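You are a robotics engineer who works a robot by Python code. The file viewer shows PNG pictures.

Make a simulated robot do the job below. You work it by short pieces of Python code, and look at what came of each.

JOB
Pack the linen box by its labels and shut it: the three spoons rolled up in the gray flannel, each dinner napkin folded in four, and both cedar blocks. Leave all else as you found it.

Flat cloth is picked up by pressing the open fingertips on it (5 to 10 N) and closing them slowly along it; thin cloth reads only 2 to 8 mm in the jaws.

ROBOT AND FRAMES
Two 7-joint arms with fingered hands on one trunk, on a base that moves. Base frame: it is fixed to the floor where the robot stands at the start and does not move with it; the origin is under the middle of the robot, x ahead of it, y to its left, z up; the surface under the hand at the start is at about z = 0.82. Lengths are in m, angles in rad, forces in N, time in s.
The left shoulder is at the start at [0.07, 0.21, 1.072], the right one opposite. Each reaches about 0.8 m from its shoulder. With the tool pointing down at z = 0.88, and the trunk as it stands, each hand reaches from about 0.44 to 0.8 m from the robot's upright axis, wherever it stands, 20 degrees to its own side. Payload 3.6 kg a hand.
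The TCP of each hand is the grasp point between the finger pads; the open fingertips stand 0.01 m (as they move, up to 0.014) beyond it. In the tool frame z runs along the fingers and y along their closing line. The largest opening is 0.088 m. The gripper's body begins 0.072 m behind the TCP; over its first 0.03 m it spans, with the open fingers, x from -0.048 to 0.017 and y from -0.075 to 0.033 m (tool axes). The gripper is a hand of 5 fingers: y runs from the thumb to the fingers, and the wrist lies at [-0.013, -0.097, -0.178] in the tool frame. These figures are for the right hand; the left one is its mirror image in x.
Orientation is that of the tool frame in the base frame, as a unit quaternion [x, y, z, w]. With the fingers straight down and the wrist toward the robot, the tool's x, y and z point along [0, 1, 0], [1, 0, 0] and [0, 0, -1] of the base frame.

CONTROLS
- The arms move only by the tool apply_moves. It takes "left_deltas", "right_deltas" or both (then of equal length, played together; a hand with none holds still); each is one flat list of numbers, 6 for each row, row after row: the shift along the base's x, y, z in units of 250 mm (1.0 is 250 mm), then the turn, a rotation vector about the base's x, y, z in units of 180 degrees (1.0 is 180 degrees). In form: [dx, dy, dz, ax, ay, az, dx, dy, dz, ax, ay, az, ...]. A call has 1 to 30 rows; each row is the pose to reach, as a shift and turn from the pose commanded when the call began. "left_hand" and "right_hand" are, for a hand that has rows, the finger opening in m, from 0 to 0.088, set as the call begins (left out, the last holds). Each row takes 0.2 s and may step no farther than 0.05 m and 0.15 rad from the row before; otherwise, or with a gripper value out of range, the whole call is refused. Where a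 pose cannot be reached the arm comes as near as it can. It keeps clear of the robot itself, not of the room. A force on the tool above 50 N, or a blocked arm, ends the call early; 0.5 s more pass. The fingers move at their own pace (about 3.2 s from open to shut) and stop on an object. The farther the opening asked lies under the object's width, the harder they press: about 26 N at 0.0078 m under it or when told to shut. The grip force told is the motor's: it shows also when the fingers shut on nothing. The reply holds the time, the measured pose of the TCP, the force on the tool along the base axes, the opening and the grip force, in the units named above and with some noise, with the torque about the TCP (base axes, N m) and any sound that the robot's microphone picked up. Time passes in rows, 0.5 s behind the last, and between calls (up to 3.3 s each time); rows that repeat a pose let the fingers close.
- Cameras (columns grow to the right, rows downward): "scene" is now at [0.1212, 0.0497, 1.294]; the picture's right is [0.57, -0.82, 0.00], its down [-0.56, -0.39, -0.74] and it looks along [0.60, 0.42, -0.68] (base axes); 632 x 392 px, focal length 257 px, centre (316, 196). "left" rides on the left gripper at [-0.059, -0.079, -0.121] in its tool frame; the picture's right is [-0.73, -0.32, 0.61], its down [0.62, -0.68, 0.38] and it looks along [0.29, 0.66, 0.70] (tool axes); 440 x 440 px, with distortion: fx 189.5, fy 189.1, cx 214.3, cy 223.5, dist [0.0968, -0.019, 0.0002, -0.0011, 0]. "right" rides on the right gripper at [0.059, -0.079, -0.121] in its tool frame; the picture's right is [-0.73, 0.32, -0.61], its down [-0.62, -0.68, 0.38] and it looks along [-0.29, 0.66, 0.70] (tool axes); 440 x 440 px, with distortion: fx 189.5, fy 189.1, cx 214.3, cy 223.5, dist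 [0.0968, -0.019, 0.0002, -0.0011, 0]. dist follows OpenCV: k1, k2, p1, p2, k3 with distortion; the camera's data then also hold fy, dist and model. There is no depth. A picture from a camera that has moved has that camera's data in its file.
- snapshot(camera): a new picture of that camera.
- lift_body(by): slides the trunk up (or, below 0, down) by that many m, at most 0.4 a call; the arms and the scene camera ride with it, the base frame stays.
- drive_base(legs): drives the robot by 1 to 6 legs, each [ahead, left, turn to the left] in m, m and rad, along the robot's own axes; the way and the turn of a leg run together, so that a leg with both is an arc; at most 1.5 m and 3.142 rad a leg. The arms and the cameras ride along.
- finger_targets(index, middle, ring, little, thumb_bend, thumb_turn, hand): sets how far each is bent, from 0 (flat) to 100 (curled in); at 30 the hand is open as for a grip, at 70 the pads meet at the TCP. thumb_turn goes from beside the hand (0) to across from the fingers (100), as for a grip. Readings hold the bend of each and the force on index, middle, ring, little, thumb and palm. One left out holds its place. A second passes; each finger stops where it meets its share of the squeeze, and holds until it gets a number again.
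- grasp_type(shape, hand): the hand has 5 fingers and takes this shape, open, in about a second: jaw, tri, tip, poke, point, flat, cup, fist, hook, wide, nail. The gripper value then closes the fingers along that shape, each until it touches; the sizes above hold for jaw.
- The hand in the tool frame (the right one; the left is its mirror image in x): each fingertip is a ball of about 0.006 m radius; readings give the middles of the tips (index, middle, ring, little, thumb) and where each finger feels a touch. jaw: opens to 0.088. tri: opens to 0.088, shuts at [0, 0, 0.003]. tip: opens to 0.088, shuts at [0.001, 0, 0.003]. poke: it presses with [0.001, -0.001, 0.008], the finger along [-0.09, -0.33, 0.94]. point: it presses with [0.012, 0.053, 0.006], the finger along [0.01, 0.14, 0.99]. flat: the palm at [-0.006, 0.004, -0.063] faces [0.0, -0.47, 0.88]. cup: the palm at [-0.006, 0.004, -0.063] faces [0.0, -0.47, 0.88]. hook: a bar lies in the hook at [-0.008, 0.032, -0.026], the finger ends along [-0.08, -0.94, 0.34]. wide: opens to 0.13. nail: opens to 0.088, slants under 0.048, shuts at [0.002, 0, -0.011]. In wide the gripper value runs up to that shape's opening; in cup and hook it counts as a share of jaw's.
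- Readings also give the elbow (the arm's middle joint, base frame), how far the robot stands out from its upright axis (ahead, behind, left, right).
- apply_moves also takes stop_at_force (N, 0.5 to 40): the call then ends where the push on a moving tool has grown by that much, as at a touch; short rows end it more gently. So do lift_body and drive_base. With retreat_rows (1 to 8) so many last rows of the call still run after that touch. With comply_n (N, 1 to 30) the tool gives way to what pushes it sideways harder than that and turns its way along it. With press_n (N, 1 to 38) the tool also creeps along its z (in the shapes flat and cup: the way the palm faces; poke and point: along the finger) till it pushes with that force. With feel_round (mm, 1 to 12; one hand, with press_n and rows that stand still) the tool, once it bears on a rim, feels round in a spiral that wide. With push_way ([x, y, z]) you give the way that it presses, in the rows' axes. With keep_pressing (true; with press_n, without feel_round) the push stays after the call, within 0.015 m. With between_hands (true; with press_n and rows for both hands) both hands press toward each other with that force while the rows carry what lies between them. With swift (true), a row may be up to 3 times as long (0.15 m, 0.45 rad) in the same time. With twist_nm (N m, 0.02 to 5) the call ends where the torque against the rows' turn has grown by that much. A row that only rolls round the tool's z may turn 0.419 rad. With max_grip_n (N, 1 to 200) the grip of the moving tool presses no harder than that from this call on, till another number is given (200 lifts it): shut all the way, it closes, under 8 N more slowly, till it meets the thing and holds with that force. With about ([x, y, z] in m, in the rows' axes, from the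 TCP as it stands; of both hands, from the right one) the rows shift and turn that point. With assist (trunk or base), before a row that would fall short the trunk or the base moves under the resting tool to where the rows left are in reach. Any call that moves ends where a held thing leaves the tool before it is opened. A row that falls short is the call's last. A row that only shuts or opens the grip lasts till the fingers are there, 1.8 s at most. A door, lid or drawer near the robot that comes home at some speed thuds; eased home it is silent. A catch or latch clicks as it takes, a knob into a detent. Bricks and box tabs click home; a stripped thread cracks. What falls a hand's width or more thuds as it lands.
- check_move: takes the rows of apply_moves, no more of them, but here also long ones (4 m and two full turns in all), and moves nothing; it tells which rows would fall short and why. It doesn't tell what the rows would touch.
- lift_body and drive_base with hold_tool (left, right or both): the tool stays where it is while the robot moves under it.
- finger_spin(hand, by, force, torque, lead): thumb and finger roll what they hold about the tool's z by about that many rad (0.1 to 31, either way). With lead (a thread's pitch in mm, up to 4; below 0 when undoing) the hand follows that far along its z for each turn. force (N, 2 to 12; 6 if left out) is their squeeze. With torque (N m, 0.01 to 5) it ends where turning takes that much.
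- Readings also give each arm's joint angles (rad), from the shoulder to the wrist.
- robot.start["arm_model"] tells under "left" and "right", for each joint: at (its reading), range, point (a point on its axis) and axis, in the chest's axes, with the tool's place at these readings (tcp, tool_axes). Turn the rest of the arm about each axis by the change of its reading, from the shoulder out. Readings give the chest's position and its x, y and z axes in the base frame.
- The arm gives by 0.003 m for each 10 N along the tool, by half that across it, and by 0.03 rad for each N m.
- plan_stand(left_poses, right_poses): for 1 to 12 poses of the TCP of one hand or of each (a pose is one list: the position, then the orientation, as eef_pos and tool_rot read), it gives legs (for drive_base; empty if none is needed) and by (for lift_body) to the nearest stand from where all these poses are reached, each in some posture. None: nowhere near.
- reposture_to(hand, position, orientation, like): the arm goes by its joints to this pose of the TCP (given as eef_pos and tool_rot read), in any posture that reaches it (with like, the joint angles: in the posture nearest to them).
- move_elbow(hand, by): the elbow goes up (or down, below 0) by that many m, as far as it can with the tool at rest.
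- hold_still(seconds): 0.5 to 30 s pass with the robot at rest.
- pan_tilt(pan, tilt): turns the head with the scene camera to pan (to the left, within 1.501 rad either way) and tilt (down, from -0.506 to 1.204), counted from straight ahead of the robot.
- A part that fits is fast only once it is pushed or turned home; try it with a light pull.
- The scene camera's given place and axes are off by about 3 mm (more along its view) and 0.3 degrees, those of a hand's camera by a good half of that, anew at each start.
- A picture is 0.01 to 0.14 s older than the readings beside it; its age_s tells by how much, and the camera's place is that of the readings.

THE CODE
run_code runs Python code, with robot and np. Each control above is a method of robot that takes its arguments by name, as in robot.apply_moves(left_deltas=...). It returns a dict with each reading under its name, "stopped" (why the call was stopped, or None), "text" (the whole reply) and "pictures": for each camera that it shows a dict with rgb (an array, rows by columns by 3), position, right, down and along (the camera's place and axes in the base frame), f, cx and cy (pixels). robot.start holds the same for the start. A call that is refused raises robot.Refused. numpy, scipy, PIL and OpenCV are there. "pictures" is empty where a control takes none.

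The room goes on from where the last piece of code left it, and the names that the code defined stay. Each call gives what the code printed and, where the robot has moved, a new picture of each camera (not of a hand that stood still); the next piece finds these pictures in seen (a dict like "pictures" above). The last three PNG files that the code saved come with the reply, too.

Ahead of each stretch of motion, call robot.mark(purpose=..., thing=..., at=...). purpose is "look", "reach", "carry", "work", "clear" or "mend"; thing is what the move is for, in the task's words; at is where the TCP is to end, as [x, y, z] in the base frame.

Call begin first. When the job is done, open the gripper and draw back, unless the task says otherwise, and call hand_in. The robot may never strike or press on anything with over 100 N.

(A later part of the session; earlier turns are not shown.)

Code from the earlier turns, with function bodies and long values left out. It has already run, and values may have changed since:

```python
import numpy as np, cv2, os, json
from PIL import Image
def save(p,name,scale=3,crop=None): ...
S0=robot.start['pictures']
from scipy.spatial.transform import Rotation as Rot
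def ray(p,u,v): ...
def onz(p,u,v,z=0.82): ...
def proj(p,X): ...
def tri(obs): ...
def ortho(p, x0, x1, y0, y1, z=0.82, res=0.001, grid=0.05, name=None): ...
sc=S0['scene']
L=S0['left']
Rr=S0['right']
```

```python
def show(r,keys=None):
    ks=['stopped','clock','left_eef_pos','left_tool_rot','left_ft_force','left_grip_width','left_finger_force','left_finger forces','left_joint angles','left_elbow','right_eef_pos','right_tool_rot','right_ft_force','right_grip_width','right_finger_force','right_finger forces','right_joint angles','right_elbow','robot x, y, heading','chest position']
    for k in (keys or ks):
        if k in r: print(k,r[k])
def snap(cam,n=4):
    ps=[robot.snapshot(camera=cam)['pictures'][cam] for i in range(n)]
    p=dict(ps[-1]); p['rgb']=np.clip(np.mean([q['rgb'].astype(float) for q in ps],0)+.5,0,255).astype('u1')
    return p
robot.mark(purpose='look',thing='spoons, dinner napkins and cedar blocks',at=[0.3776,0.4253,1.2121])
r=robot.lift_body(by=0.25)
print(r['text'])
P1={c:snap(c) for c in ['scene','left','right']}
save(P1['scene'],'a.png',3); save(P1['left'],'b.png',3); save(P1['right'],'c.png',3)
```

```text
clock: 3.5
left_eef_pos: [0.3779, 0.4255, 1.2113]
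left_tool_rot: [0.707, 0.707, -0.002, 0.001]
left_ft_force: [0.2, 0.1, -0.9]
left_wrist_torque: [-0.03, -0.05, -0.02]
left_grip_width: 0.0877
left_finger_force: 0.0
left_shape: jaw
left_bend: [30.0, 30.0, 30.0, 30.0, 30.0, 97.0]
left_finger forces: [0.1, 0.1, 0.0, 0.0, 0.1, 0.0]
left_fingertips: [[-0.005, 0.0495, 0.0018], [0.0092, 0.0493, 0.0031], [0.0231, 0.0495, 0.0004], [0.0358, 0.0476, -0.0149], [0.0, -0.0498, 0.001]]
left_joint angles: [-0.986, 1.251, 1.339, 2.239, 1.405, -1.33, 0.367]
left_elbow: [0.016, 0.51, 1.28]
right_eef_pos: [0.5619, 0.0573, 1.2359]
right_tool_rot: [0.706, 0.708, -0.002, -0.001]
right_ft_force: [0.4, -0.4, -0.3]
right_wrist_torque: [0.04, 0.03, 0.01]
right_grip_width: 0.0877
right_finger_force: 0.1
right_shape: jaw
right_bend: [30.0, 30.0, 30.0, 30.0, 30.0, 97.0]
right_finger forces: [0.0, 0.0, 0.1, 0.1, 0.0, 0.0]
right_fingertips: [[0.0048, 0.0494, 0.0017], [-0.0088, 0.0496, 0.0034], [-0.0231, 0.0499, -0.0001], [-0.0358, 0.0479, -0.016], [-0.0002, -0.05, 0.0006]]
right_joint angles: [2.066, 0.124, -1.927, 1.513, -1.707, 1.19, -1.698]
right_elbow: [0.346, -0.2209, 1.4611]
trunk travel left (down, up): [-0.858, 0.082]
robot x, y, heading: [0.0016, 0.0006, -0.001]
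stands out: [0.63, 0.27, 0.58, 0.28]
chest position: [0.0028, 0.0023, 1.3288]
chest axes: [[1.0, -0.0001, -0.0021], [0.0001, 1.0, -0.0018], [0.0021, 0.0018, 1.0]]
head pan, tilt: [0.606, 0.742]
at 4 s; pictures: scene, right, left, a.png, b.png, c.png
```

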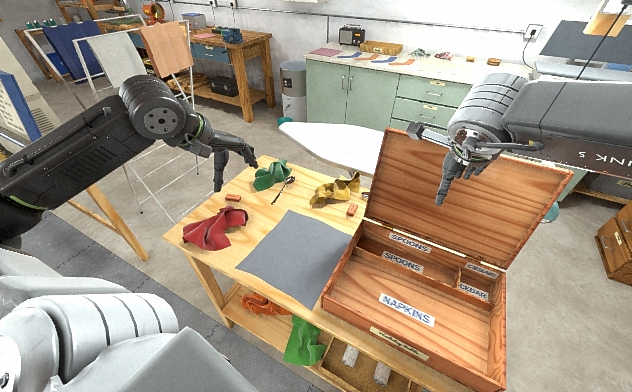

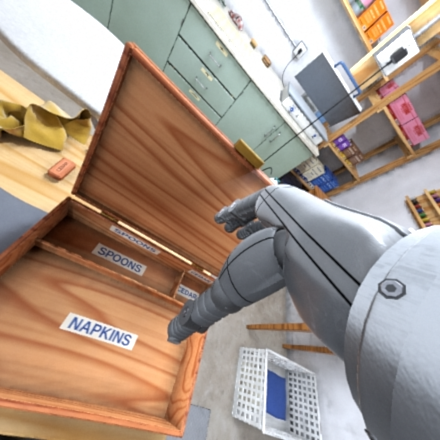

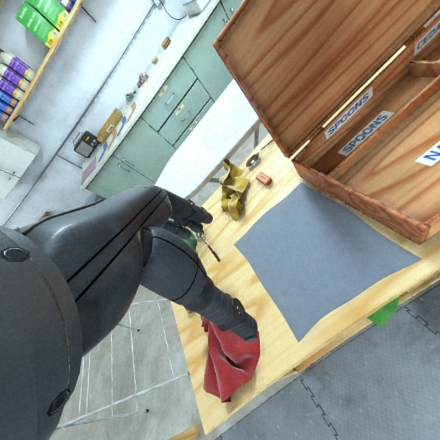

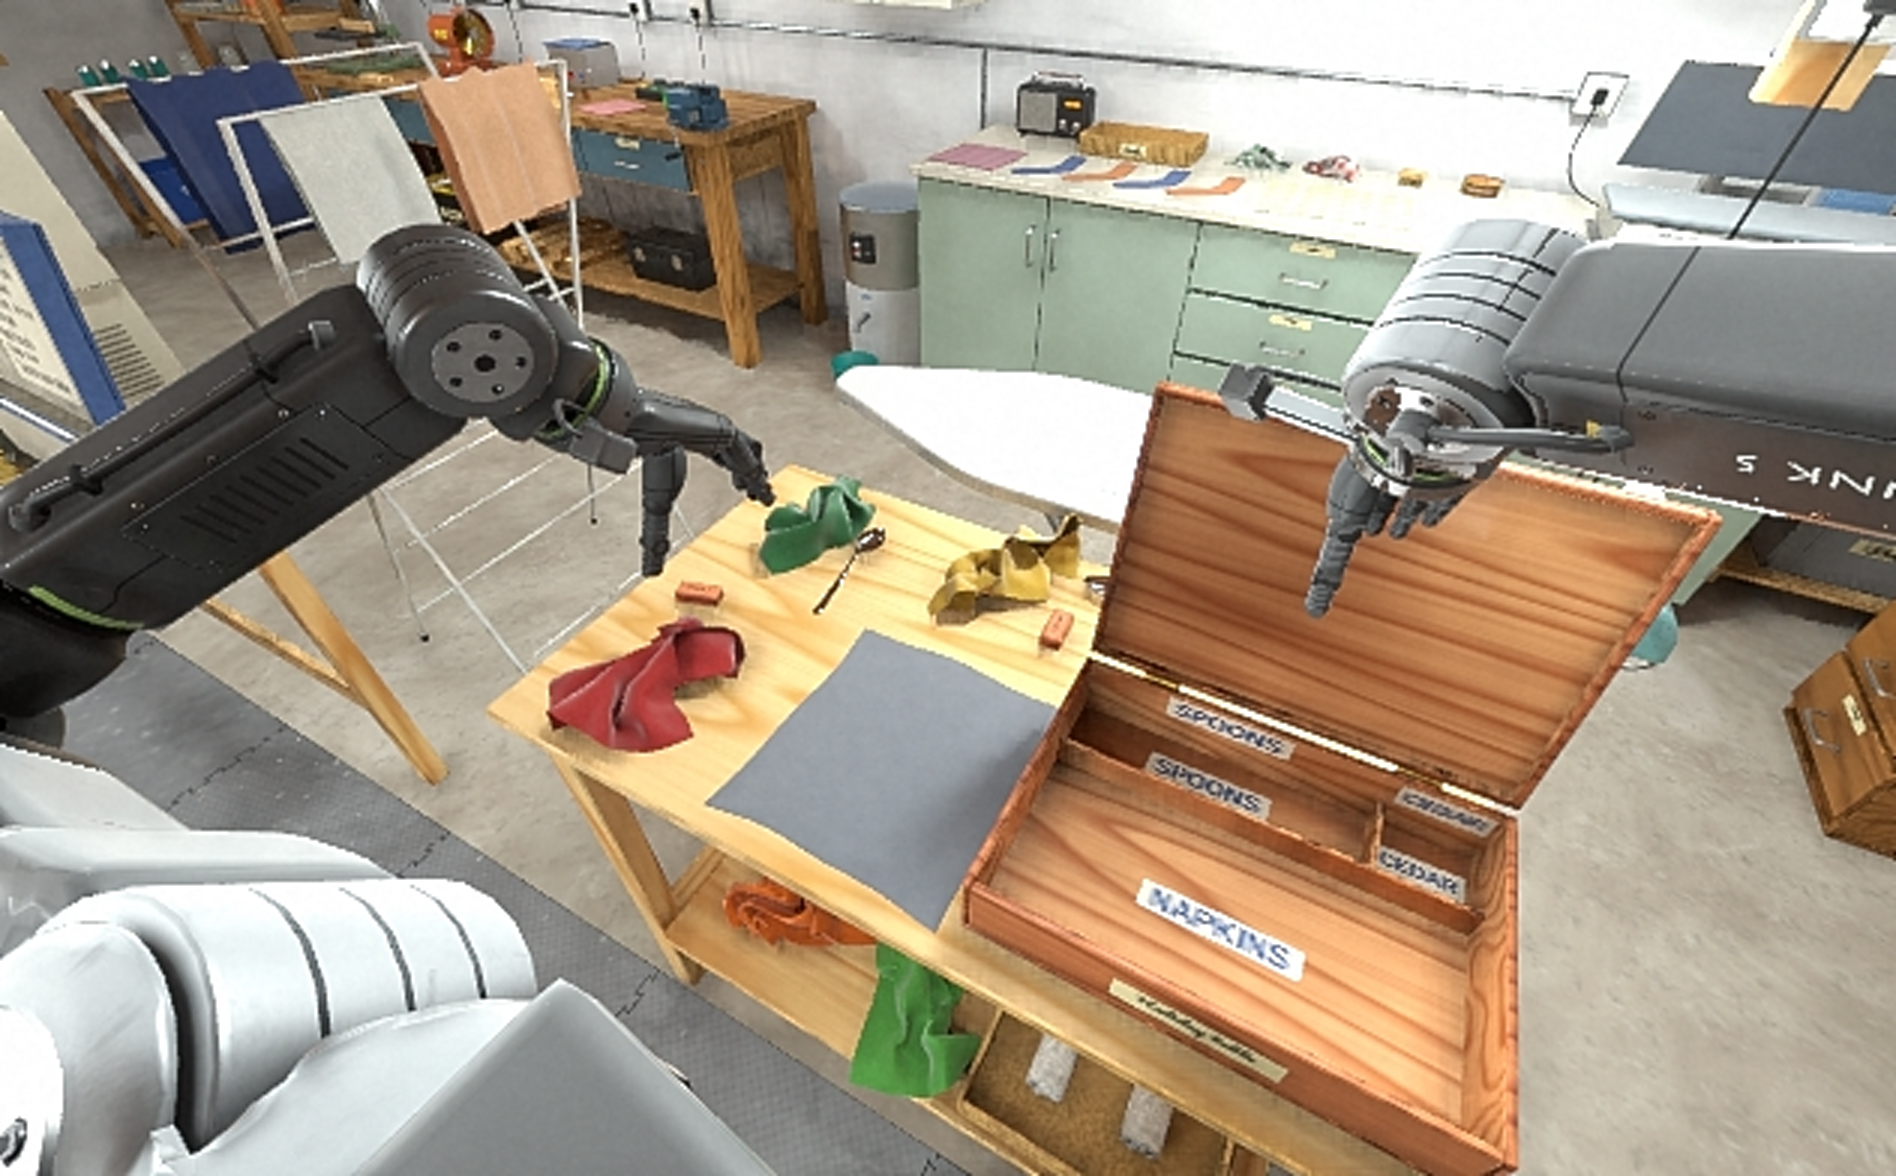

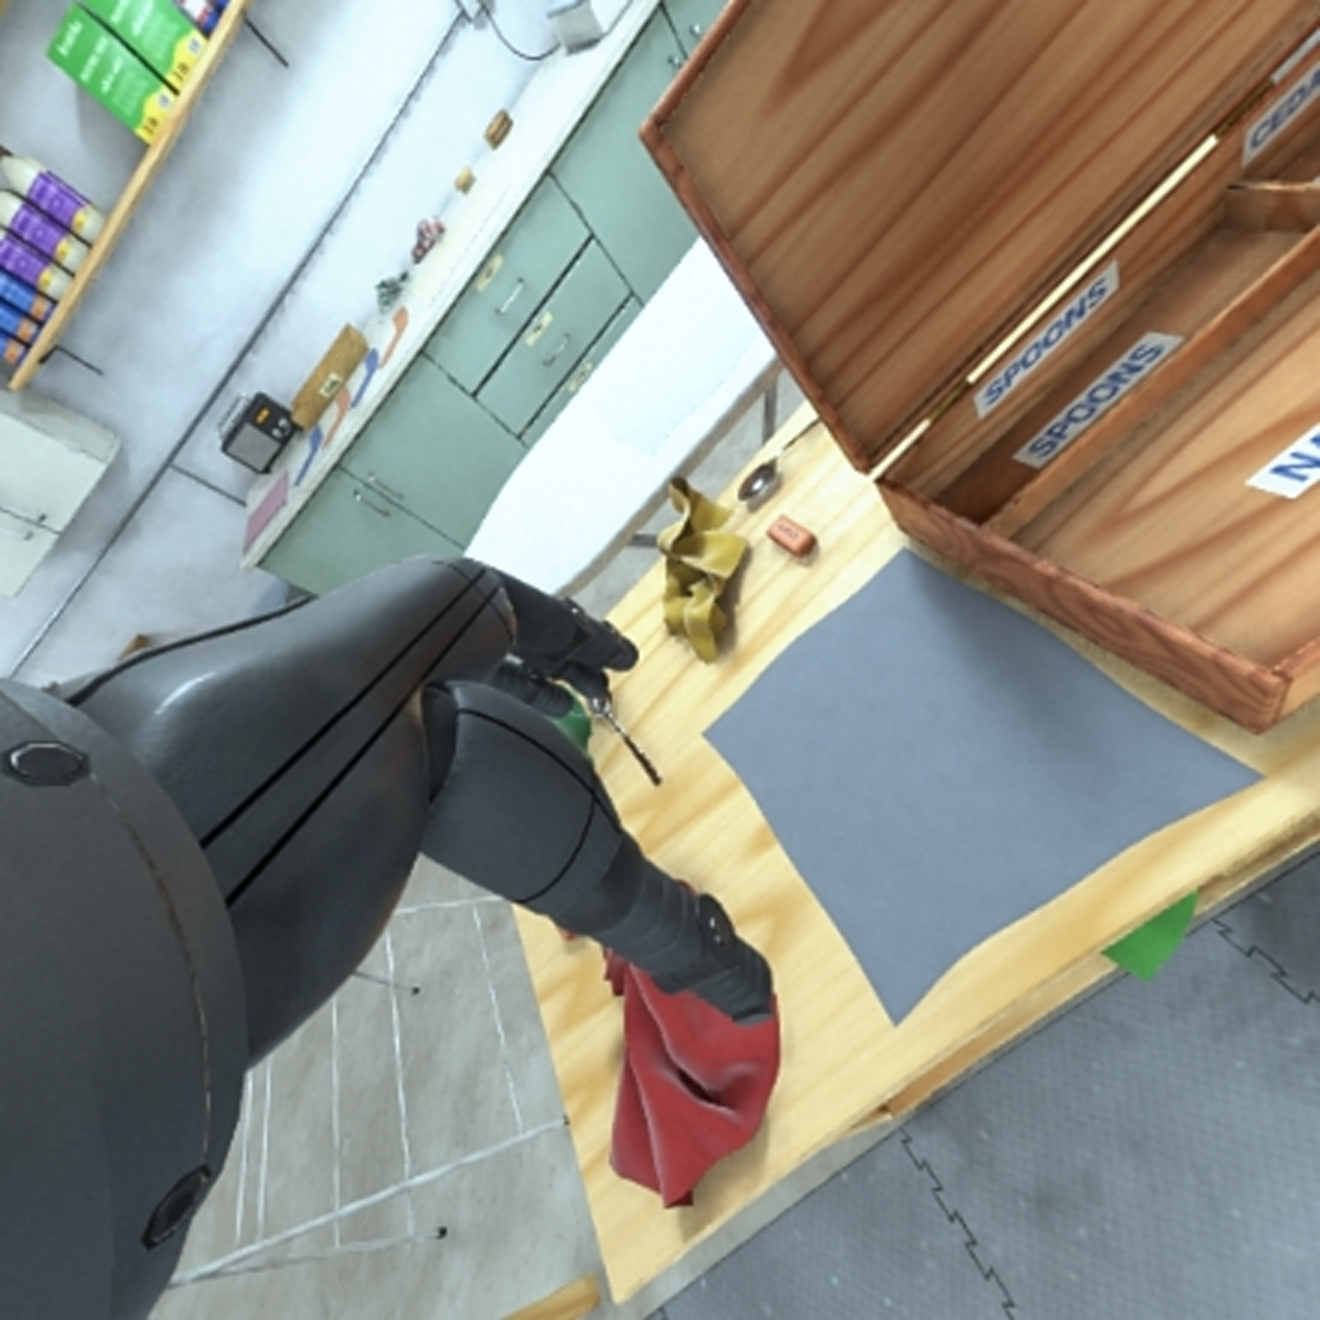

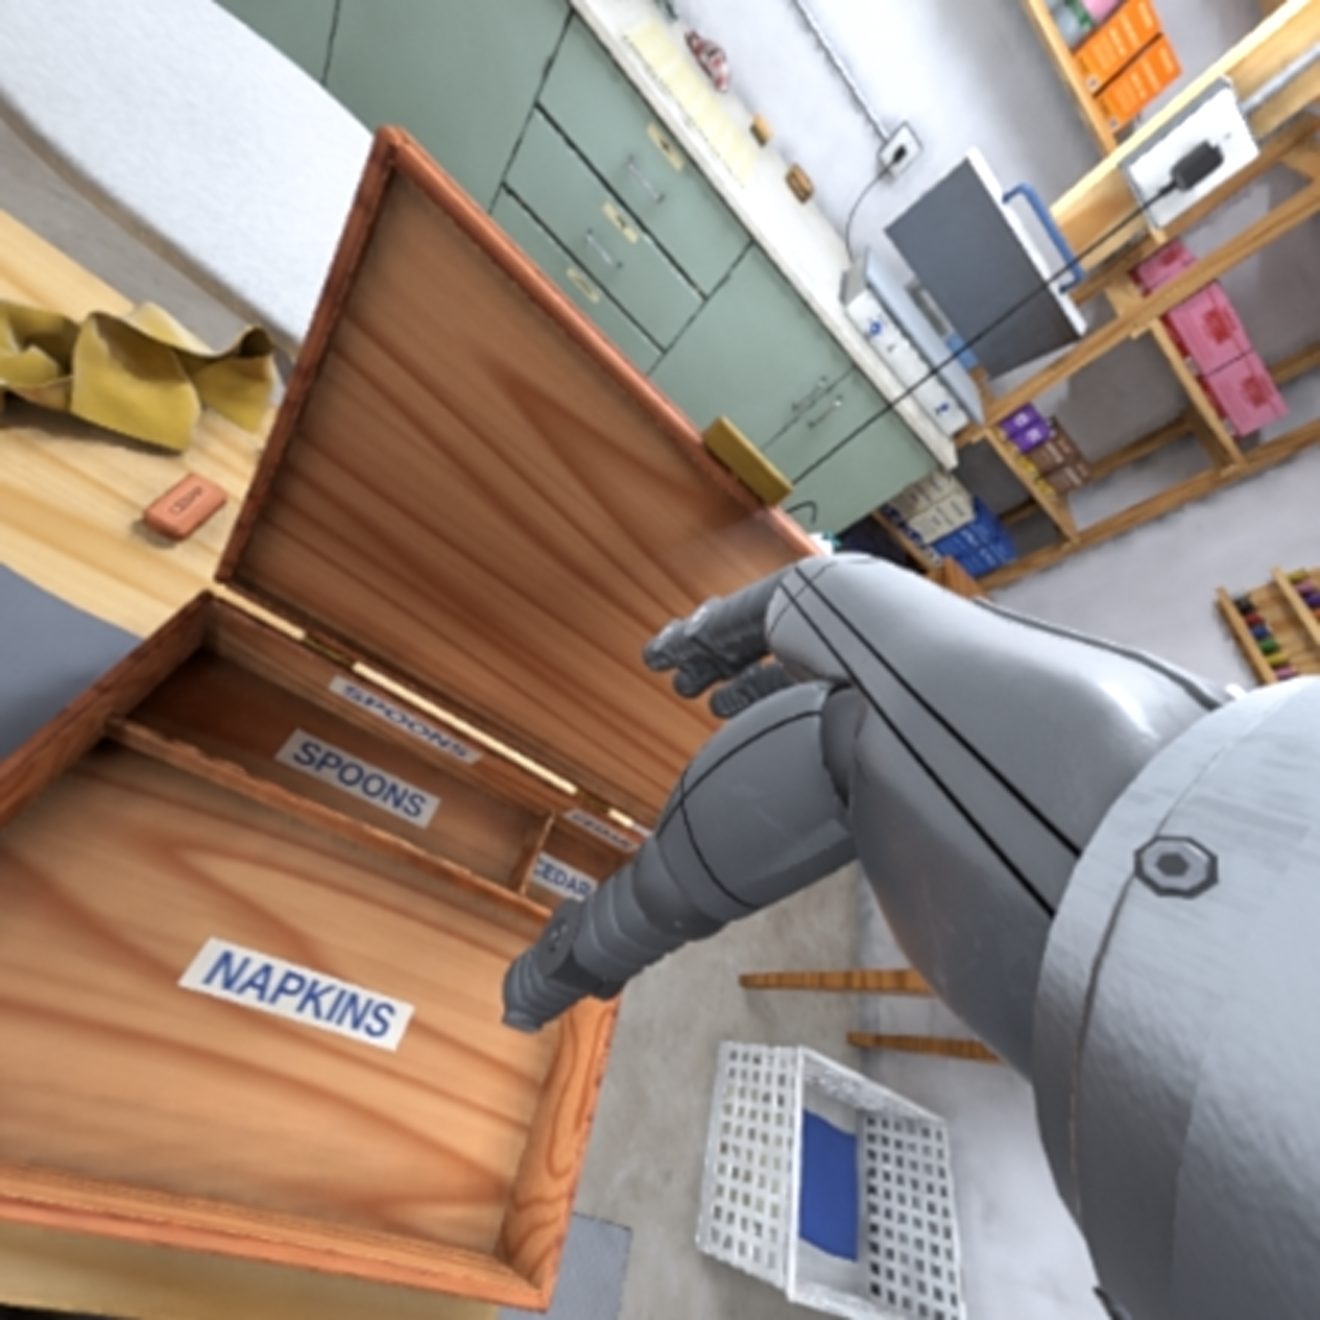

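```python
s1=P1['scene'];l1=P1['left'];r1=P1['right']
def q3(p,u,v): return (p,(u+.5)/3-.5,(v+.5)/3-.5)
print('lid top-left',tri([q3(sc,1225,58),q3(s1,1160,383),q3(l1,641,133),q3(r1,383,127)]))
print('lid top-right',tri([q3(s1,1721,517),q3(Rr,1319,570)]))
print('box FL top',tri([q3(sc,971,693),q3(s1,964,880),q3(l1,1285,674)]))
print('box FL bot',tri([q3(sc,967,768),q3(s1,965,923),q3(l1,1265,733)]))
print('box FR top',tri([q3(sc,1791,1043),q3(s1,1518,1163),q3(r1,546,1310)]))
print('box BR top',tri([q3(sc,1692,625),q3(s1,1517,816)]))
print('box BL top',tri([q3(sc,1125,470),q3(s1,1088,664),q3(l1,875,480),q3(r1,206,590),q3(Rr,258,297),q3(L,750,215)]))
print('div L top',tri([q3(sc,1092,562),q3(s1,1061,740),q3(r1,112,718),q3(Rr,100,487)]))
print('div R top',tri([q3(sc,1662,745),q3(s1,1483,915)]))
print('cedar div back top',tri([q3(sc,1504,625),q3(s1,1380,802),q3(r1,553,815),q3(l1,1230,186)]))
print('label NAPKINS TL',tri([q3(sc,1201,716),q3(s1,1146,879),q3(r1,211,938),q3(Rr,285,888)]))
print('table FL',tri([q3(sc,382,541),q3(s1,487,708),q3(l1,615,1300)]))
print('table BL',tri([q3(sc,768,318),q3(s1,789,464)]))
print('flannel NL',tri([q3(sc,644,639),q3(s1,705,804),q3(l1,897,1027),q3(L,720,1043)]))
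print('flannel NR',tri([q3(sc,932,777),q3(s1,936,933),q3(l1,1266,776)]))
print('flannel FL',tri([q3(sc,850,465),q3(s1,866,628),q3(l1,703,735)]))
print('flannel FR',tri([q3(l1,906,547),q3(L,805,351)]))
print('spoon1 tail',tri([q3(sc,788,450),q3(s1,816,613),q3(l1,659,783)]))
print('spoon1 bowl',tri([q3(sc,860,380),q3(s1,871,539)]))
print('spoon2 bowl',tri([q3(l1,758,481),q3(L,637,314)]))
print('iron tip',tri([q3(sc,820,240),q3(s1,836,382)]))
print('rack foot',onz(s1,424/3,638/3,0),onz(s1,593/3,521/3,0),'other table leg',onz(s1,437/3,782/3,0),'table leg',onz(s1,690/3,985/3,0))
ortho(s1,0.25,1.05,-0.35,1.1,res=0.001,name='a.png');
ortho(l1,0.25,1.05,-0.35,1.1,res=0.001,name='b.png');
```

```text
lid top-left (array([0.7771, 0.2655, 1.1994]), [0.0010028088112137435, 0.0009788924540796906, 0.0010424440370816802, 0.0016464528563430514])
lid top-right (array([ 0.8834, -0.2012,  1.1403]), [0.03173339945270148, 0.03173339945270145])
box FL top (array([0.395 , 0.2203, 0.9092]), [0.0025035359910160417, 0.002818571514077467, 0.00504064338382536])
box FL bot (array([0.3956, 0.2214, 0.8218]), [0.0021164034907416073, 0.0004690761019532343, 0.0022569592540988516])
box FR top (array([ 0.4441, -0.2018,  0.8973]), [0.0013832217578039349, 0.0015926481605144658, 0.0002807047809893383])
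box BR top (array([ 0.7415, -0.1653,  0.9027]), [0.00021180704070634864, 0.0002118070407064773])
box BL top (array([0.6969, 0.2542, 0.8997]), [0.0009891887485133132, 0.008241304198618338, 0.0040597781367534115, 0.0017319319753165375, 0.002123052673818967, 0.002572669881184606])
div L top (array([0.6106, 0.2378, 0.8568]), [0.00043302370894464934, 0.002669240498449806, 0.0020138830328874585, 0.002396431412798771])
div R top (array([ 0.6439, -0.1643,  0.8706]), [0.0006415846339474583, 0.0006415846339474547])
cedar div back top (array([ 0.7288, -0.0668,  0.857 ]), [0.0003560324311524927, 0.003885820570746417, 0.0032255480216900364, 0.004254647468439689])
label NAPKINS TL (array([0.5333, 0.0989, 0.8232]), [0.00216561218704567, 0.0011641386562894907, 0.0009789940738310443, 0.001314581444611144])
table FL (array([0.2856, 0.8271, 0.8242]), [0.000812401243538815, 0.0013942843439483953, 0.0019126641036303757])
table BL (array([0.8741, 0.8969, 0.8203]), [0.0022628561601457098, 0.0022628561601456226])
flannel NL (array([0.3461, 0.5195, 0.8197]), [0.0003799241777928779, 0.002455222577368129, 0.0015473535565405652, 0.001098528237872618])
flannel NR (array([0.3757, 0.2394, 0.8179]), [0.0011617979871403703, 0.002260237834431629, 0.002932093888242793])
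flannel FL (array([0.647 , 0.5462, 0.8208]), [0.00025683676081495713, 0.001386891449830835, 0.0011383210690878607])
flannel FR (array([0.6782, 0.2653, 0.8204]), [0.0007410594250197816, 0.0007410594250199308])
spoon1 tail (array([0.6288, 0.6184, 0.8237]), [0.0017224825649577817, 0.0019304721114182502, 0.002600967176493228])
spoon1 bowl (array([0.7806, 0.643 , 0.8366]), [0.001806470480700392, 0.0018064704807005168])
spoon2 bowl (array([0.8929, 0.3205, 0.8327]), [0.0004581914383540161, 0.00045819143835403503])
iron tip (array([1.08  , 0.9693, 0.8606]), [0.0005390499174038801, 0.0005390499174039167])
rack foot [0.5102 2.0812 0.    ] [1.1081 2.1446 0.    ] other table leg [0.2793 1.6037 0.    ] table leg [0.3095 0.7756 0.    ]
at 4 s; pictures: a.png, b.png
```

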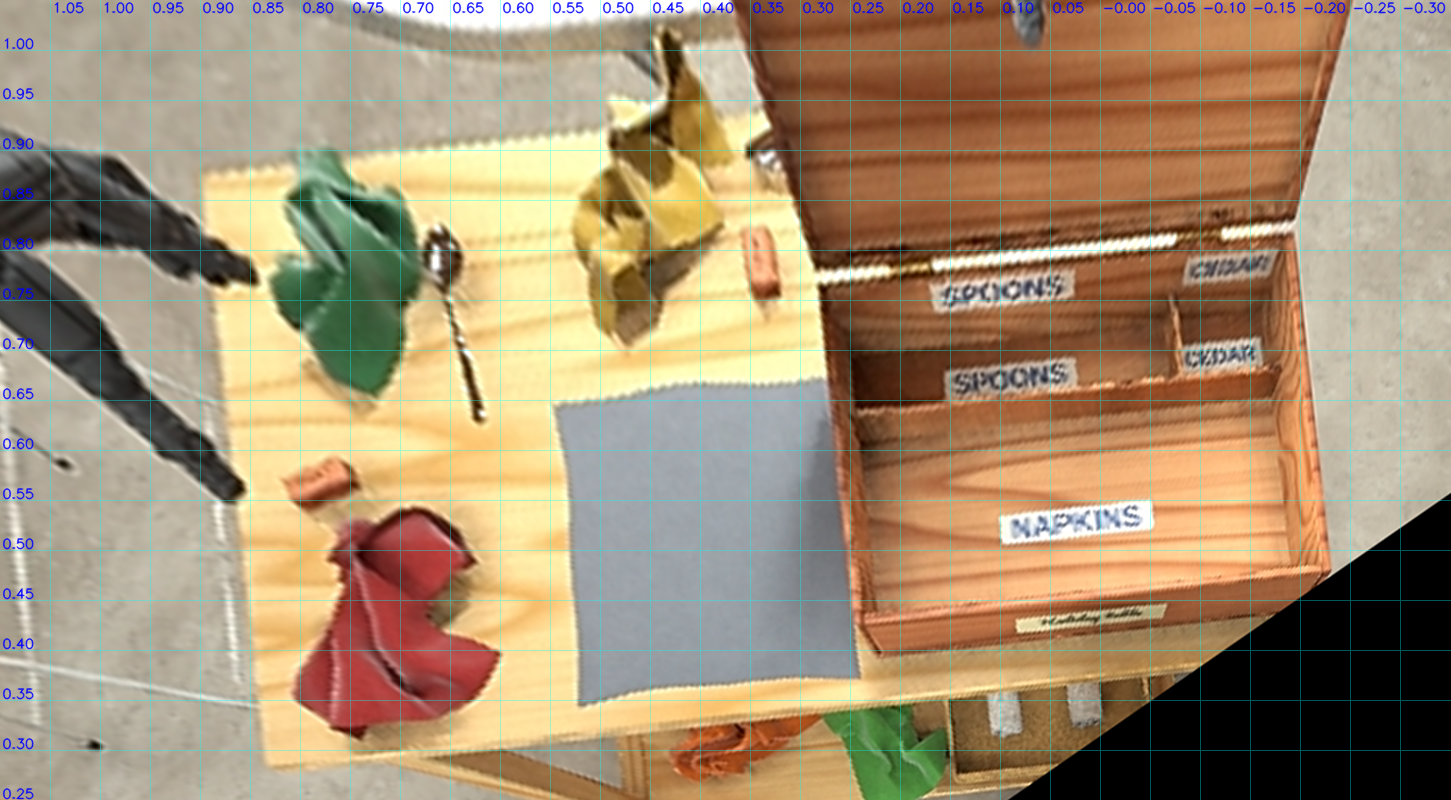

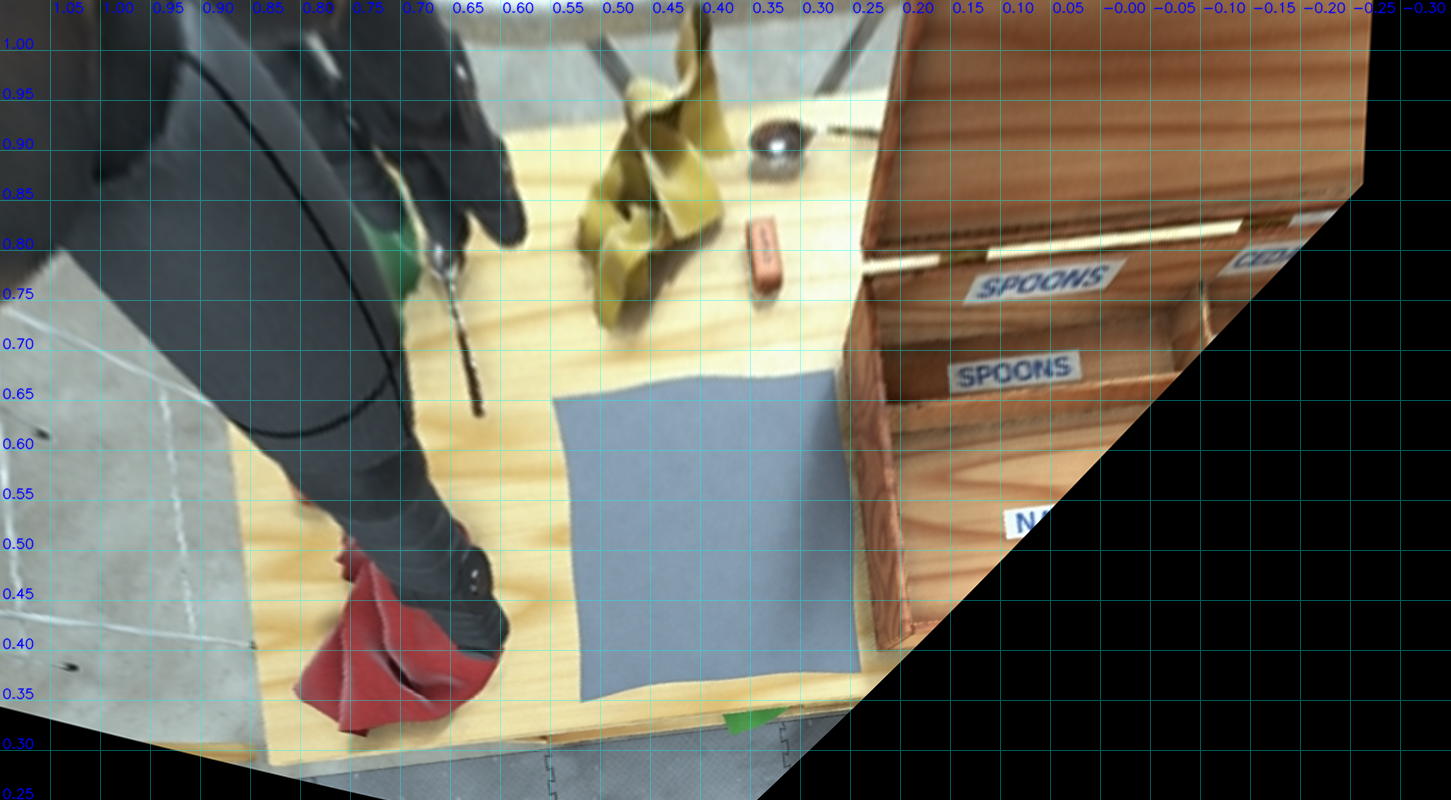

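```python
from scipy.optimize import least_squares
TH=np.radians(6.5)
RT=Rot.from_rotvec([0,0,TH]).as_matrix()   # table axes in base
def T2B(p): return np.array(p,float)@RT.T
def B2T(p): return np.array(p,float)@RT
AM=robot.start['arm_model']
def rotm(a,t):
    a=np.array(a);K=np.array([[0,-a[2],a[1]],[a[2],0,-a[0]],[-a[1],a[0],0]]);return np.eye(3)+np.sin(t)*K+(1-np.cos(t))*K@K
_AM={h:dict(at=np.array(AM[h]['at']),pt=np.array(AM[h]['point']),ax=np.array(AM[h]['axis'])/np.linalg.norm(AM[h]['axis'],axis=1)[:,None],tcp=np.array(AM[h]['tcp']),R=Rot.from_matrix(np.array(AM[h]['tool_axes']).T).as_matrix(),rng=np.array(AM[h]['range'])) for h in AM}
def fk(h,q):
    m=_AM[h];R=np.eye(3);t=np.zeros(3);pts=[];axs=[]
    for i in range(7):
        pts.append(R@m['pt'][i]+t);axs.append(R@m['ax'][i])
        Ri=rotm(m['ax'][i],q[i]-m['at'][i]);ti=m['pt'][i]-Ri@m['pt'][i]
        t=R@ti+t;R=R@Ri
    return R@m['tcp']+t,R@m['R'],np.array(pts),np.array(axs)
def ik(h,p,R,q0,iters=60,wmid=0.0,margin=0.03):
    m=_AM[h];q=np.array(q0,float);lo=m['rng'][:,0]+margin;hi=m['rng'][:,1]-margin
    for it in range(iters):
        P,Rr_,pts,axs=fk(h,q)
        e=np.r_[p-P,0.25*Rot.from_matrix(R@Rr_.T).as_rotvec()]
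        if np.linalg.norm(e)<2e-4 and wmid==0: break
        J=np.vstack([np.cross(axs,P-pts).T,0.25*axs.T])
        free=np.ones(7,bool)
        for k in range(3):
            Jf=J*free
            Ji=Jf.T@np.linalg.inv(Jf@Jf.T+2e-4*np.eye(6))
            dq=Ji@e
            if wmid:
                g=-wmid*((q-(lo+hi)/2)/((hi-lo)/2))**5*free
                dq+=(np.eye(7)-Ji@Jf)@g
            bad=free&(((q>=hi-1e-6)&(dq>0))|((q<=lo+1e-6)&(dq<0)))
            if not bad.any(): break
            free&=~bad
        n=np.abs(dq).max()
        if n>0.3:dq*=0.3/n
        q=np.clip(q+dq,lo,hi)
    P,Rr_,pts,axs=fk(h,q)
    return q,np.linalg.norm(p-P),np.linalg.norm(Rot.from_matrix(R@Rr_.T).as_rotvec())
for h in ['left','right']:
    P,R,pts,axs=fk(h,r[h+'_joint angles']);print(P+r['chest position'],r[h+'_eef_pos'],R.round(2).tolist())
    print('wrist in tool',R.T@(pts[5]-P),R.T@(pts[6]-P),R.T@axs[6],'len',np.linalg.norm(pts[3]-pts[1]),np.linalg.norm(pts[5]-pts[3]))
print('basket',B2T(onz(r1,722/3,1045/3,0)),B2T(onz(r1,700/3,1245/3,0)),'legs',B2T(onz(r1,742/3,980/3,0)),B2T(onz(r1,850/3,1040/3,0)))
print('mat',B2T(onz(r1,630/3,1228/3,0)))
Rdown=np.array([[0,1,0],[1,0,0],[0,0,-1.]]).T
def Q(R): return Rot.from_matrix(R).as_quat().tolist()
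for nm,pp in [('sp1',(0.77,0.547,0.83)),('sp2',(0.925,0.17,0.83)),('near',(0.40,0.45,0.83))]:
    print(nm,robot.plan_stand(left_poses=[list(T2B(pp))+Q(RT@Rdown)]))
```

```text
[0.3762 0.4238 1.2098] [0.3779, 0.4255, 1.2113] [[0.0, 1.0, 0.0], [1.0, -0.0, -0.0], [-0.0, 0.0, -1.0]]
wrist in tool [ 0.0126 -0.0969 -0.1778] [ 0.0125 -0.0638 -0.1339] [-0.     -0.6018 -0.7986] len 0.30823386429974753 0.2926833524660906
[0.5605 0.0556 1.2335] [0.5619, 0.0573, 1.2359] [[0.0, 1.0, 0.0], [1.0, -0.0, 0.0], [0.0, 0.0, -1.0]]
wrist in tool [-0.0127 -0.0969 -0.1779] [-0.0126 -0.0639 -0.1339] [0.     0.6018 0.7986] len 0.3081474210110619 0.29262277838591866
basket [ 0.7712 -1.2198  0.    ] [ 0.4057 -1.224   0.    ] legs [ 0.9419 -1.2672  0.    ] [ 0.9374 -1.7526  0.    ]
mat [ 0.3995 -1.022   0.    ]
sp1 {'stopped': None, 'text': 'legs: [[0.075, 0.225, 0.0], [0.0, 0.0, -0.262]]\nby: -0.2', 'legs': [[0.075, 0.225, 0.0], [0.0, 0.0, -0.262]], 'by': -0.2, 'pictures': {}}
sp2 {'stopped': None, 'text': 'legs: [[0.075, 0.15, 0.0], [0.0, 0.0, -1.047]]\nby: -0.3', 'legs': [[0.075, 0.15, 0.0], [0.0, 0.0, -1.047]], 'by': -0.3, 'pictures': {}}
near {'stopped': None, 'text': 'legs: []\nby: 0.0', 'legs': [], 'by': 0.0, 'pictures': {}}
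at 4 s; pictures: scene
```

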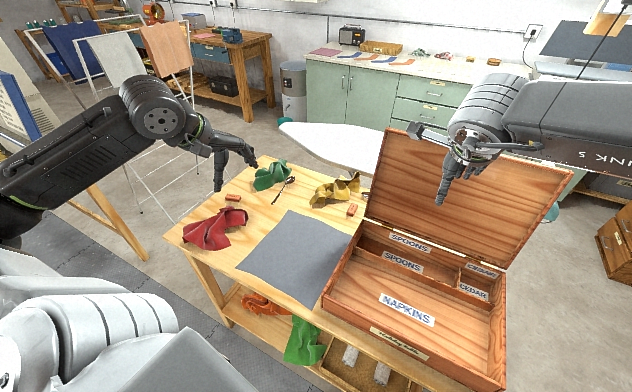

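```python
robot.mark(purpose='look',thing='floor between the robot and the table',at=[0.3779,0.4255,1.2113])
r=robot.pan_tilt(pan=0.0,tilt=1.2)
s2=snap('scene');save(s2,'a.png',3)
print({k:v for k,v in s2.items() if k!='rgb'})
```

```text
{'position': array([0.1091, 0.0027, 1.5134]), 'right': array([ 0.0008, -1.    ,  0.0018]), 'down': array([-0.9331, -0.0013, -0.3597]), 'along': array([ 0.3597, -0.0014, -0.9331]), 'f': 257.2, 'cx': 316.0, 'cy': 196.0, 'age_s': 0.028}
at 5 s; pictures: scene, a.png
```

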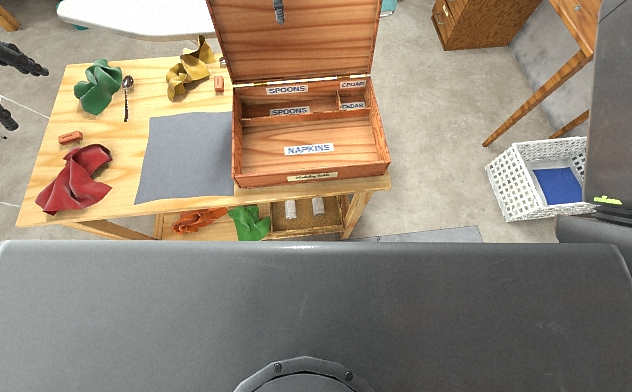

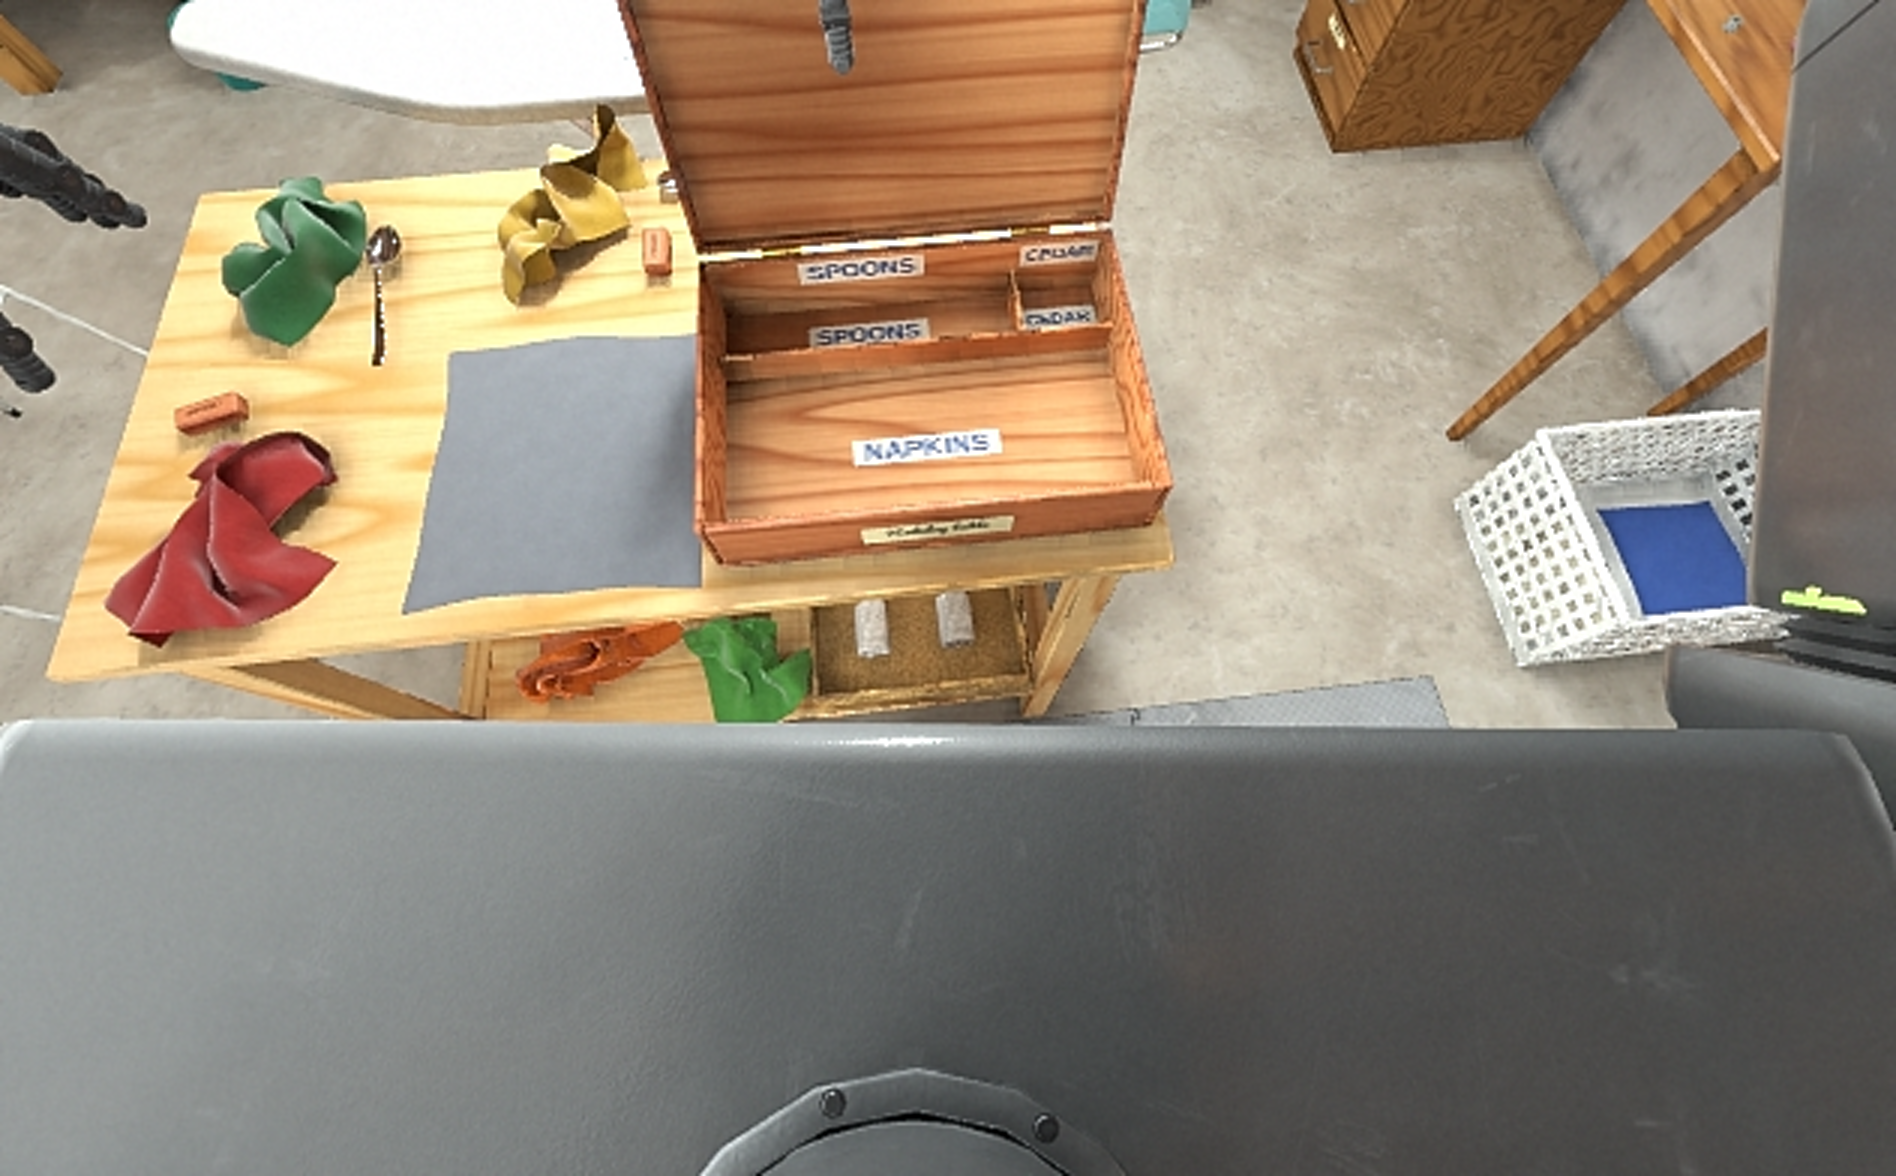

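```python
from scipy.spatial.transform import Slerp
ST={}
def upd(r):
    for k,v in r.items():
        if k not in('pictures','text'): ST[k]=v
    return r
upd(r)
def pose(h):  # in table frame
    return B2T(ST[h+'_eef_pos']),RT.T@Rot.from_quat(ST[h+'_tool_rot']).as_matrix()
def Rz(d): return Rot.from_rotvec([0,0,np.radians(d)]).as_matrix()
def Ry(d): return Rot.from_rotvec([0,np.radians(d),0]).as_matrix()
def Rx(d): return Rot.from_rotvec([np.radians(d),0,0]).as_matrix()
def ori(yaw=0,pitch=0,roll=0):
    # pitch>0: wrist swings toward finger side (forward); roll>0: wrist swings to the right
    return Rz(yaw)@Rx(roll)@Ry(pitch)@Rdown
def ypr(R):
    a=Rot.from_matrix(R@Rdown.T).as_euler('ZXY',degrees=True);return np.round([a[0],a[2],a[1]],1)
def plan(ways,v=0.04,w=0.13,blend=0.25,ease=True,hold=0,start=None):
    # ways: {hand:[(p,R),...]} equal lengths, table frame; v may be list per segment
    hs=list(ways);n=len(ways[hs[0]])
    W={h:[(start[h] if start else pose(h))]+[(np.array(p,float),R) for p,R in ways[h]] for h in hs}
    vs=v if np.ndim(v) else [v]*n; ws=w if np.ndim(w) else [w]*n
    seg=[max(1e-3,max(max(np.linalg.norm(W[h][i+1][0]-W[h][i][0])/vs[i],Rot.from_matrix(W[h][i+1][1]@W[h][i][1].T).magnitude()/ws[i]) for h in hs)) for i in range(n)]
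    tk=np.r_[0,np.cumsum(seg)];Tt=tk[-1]
    a=1.0 if ease else 0.0
    N=max(1,int(np.ceil(Tt+a)))
    s=np.arange(1,N+1)/N
    if ease and N>=3:
        vel=np.ones(N);vel[0]=vel[-1]=0.5;s=np.cumsum(vel)/vel.sum()
    out={}
    for h in hs:
        Ps=np.array([p for p,R in W[h]]);sl=Slerp(tk,Rot.from_matrix([R for p,R in W[h]]))
        o=[]
        for t in s*Tt:
            t=min(t,Tt);b=min(blend*4,t,Tt-t)
            tt=np.clip(t+np.linspace(-b,b,9),0,Tt)
            o.append((np.array([np.interp(tt,tk,Ps[:,k]).mean() for k in range(3)]),sl([t]).as_matrix()[0]))
        out[h]=o+[o[-1]]*hold
    return out
def deltas(rows,st):
    d=[]
    for p,R in rows:
        d+=list(T2B(p-st[0])/0.25)+list(T2B(Rot.from_matrix(R@st[1].T).as_rotvec())/np.pi)
    return [float(x) for x in d]
def chk(ways,**k):
    pl=plan(ways,**k);a={}
    for h in pl:
        rows=pl[h]
        if len(rows)>30: rows=[rows[int(i)] for i in np.linspace(0,len(rows)-1,30)]
        a[h+'_deltas']=deltas(rows,pose(h))
    t=robot.check_move(**a)['text'];print(t);return t
PICS={}
def run(pl,grip=None,quiet=False,**kw):
    hs=list(pl);N=len(pl[hs[0]]);st={h:pose(h) for h in hs}
    for i in range(0,N,30):
        a={h+'_deltas':deltas(pl[h][i:i+30],st[h]) for h in hs}
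        if grip and i==0:
            for h in grip: a[h+'_hand']=float(grip[h])
        r=upd(robot.apply_moves(**a,**kw));PICS.update(r['pictures'])
        st={h:pl[h][min(i+29,N-1)] for h in hs}
        if r['stopped']: break
    if not quiet: rep(hs,r)
    return r
def go(ways,grip=None,v=0.04,w=0.13,blend=0.25,ease=True,hold=0,quiet=False,**kw):
    return run(plan(ways,v=v,w=w,blend=blend,ease=ease,hold=hold),grip,quiet,**kw)
def rep(hs=('left','right'),r=None):
    if r is not None:
        ex=[l for l in r['text'].split('\n') if not any(l.startswith(k) for k in ['left_','right_','clock','trunk','robot x','stands','chest','head'])]
        print('t',r.get('clock'),'stopped',r['stopped'],ex)
    for h in hs:
        p,R=pose(h);print(h,p.round(4),'ypr',ypr(R),'F',B2T(ST[h+'_ft_force']).round(1),'w',ST[h+'_grip_width'],'gf',ST[h+'_finger_force'],'ff',ST[h+'_finger forces'],'q',np.round(ST[h+'_joint angles'],2).tolist(),'el',B2T(ST[h+'_elbow']).round(2))
def base():
    x,y,a=ST['robot x, y, heading'];p=B2T([x,y,0]);return p[0],p[1],np.degrees(a-TH),ST['chest position'][2]
def mark(purpose,thing,at): robot.mark(purpose=purpose,thing=thing,at=[float(x) for x in T2B(at).round(4)])
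def toT(p):
    q=dict(p)
    for k in ['position','right','down','along']: q[k]=B2T(p[k])
    return q
def snapT(c,n=3): return toT(snap(c,n))
sc,L,Rr,s1,l1,r1,s2=[toT(p) for p in (sc,L,Rr,s1,l1,r1,s2)]
rep();print(base())
p,R=pose('left')
tg=[(T2B([0,0,0])+B2T([0.40,0.44,1.24]),ori(-6.5-48))]
chk({'left':tg})
```

```text
left [0.4237 0.3801 1.2119] ypr [-6.5  0.1 -0.2] F [ 0.1  0.1 -0.9] w 0.0877 gf 0.1 ff [0.0, 0.0, 0.0, 0.0, 0.0, 0.0] q [-0.98, 1.25, 1.34, 2.24, 1.4, -1.33, 0.37] el [0.07 0.5  1.28]
right [ 0.5649 -0.0068  1.2366] ypr [-6.3  0.2 -0.1] F [ 0.3 -0.5 -0.2] w 0.0877 gf 0.1 ff [0.1, 0.0, 0.0, 0.0, 0.0, 0.0] q [2.07, 0.12, -1.93, 1.51, -1.71, 1.19, -1.7] el [ 0.32 -0.26  1.46]
(np.float64(0.001657636897343284), np.float64(0.0004150179713773016), np.float64(-6.557295779513082), 1.3287)
every row is in reach
left fingertips at the last pose, as now bent (base frame): [[0.428, 0.399, 1.238], [0.439, 0.407, 1.237], [0.449, 0.417, 1.24], [0.457, 0.427, 1.256], [0.365, 0.476, 1.239]]
at 5 s; pictures: scene
```

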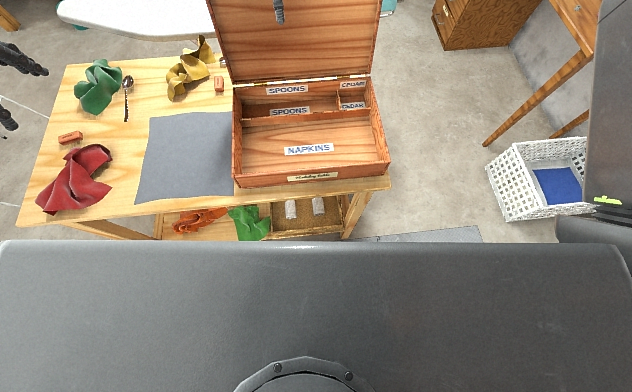

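```python
def camat(h,p,R):
    sx=-1 if h=='left' else 1
    c=S0[h];R0=Rot.from_quat(robot.start[h+'_tool_rot']).as_matrix();p0=np.array(robot.start[h+'_eef_pos'])
    d={k:v for k,v in c.items() if k!='rgb'}
    d['position']=p+R@R0.T@(c['position']-p0)
    for k in ['right','down','along']: d[k]=R@R0.T@c[k]
    return d
tgp=B2T([0.32,0.52,1.24]);tgR=ori(-6.5-52)
print(proj(camat('left',tgp,tgR),B2T([[0.27,0.27,0.2],[0.27,-0.27,0.2],[0,0.27,0.2],[0.27,0,0.2]])))
t=chk({'left':[(tgp,tgR)]})
if 'every row' in t:
    mark('reach','first spoon',tgp)
    r=go({'left':[(tgp,tgR)]})
    l2=snapT('left');save(l2,'a.png',3)
```

```text
[[369.9985 265.1899]
 [362.5693 169.3753]
 [471.2469 271.5111]
 [365.3455 212.9688]]
left hand would fall short: row 5, 6, 7, 8 (row 5: joint 1, 6 at its end (1 is at the shoulder); short by 0.006 m and 0.035 rad; another posture of the arm reaches the last pose; with assist the robot looks for a place from which the rows are in reach)
left fingertips at the last pose, as now bent (base frame): [[0.345, 0.477, 1.238], [0.356, 0.485, 1.237], [0.368, 0.493, 1.24], [0.376, 0.503, 1.256], [0.288, 0.558, 1.239]]
at 5 s; pictures: scene
```

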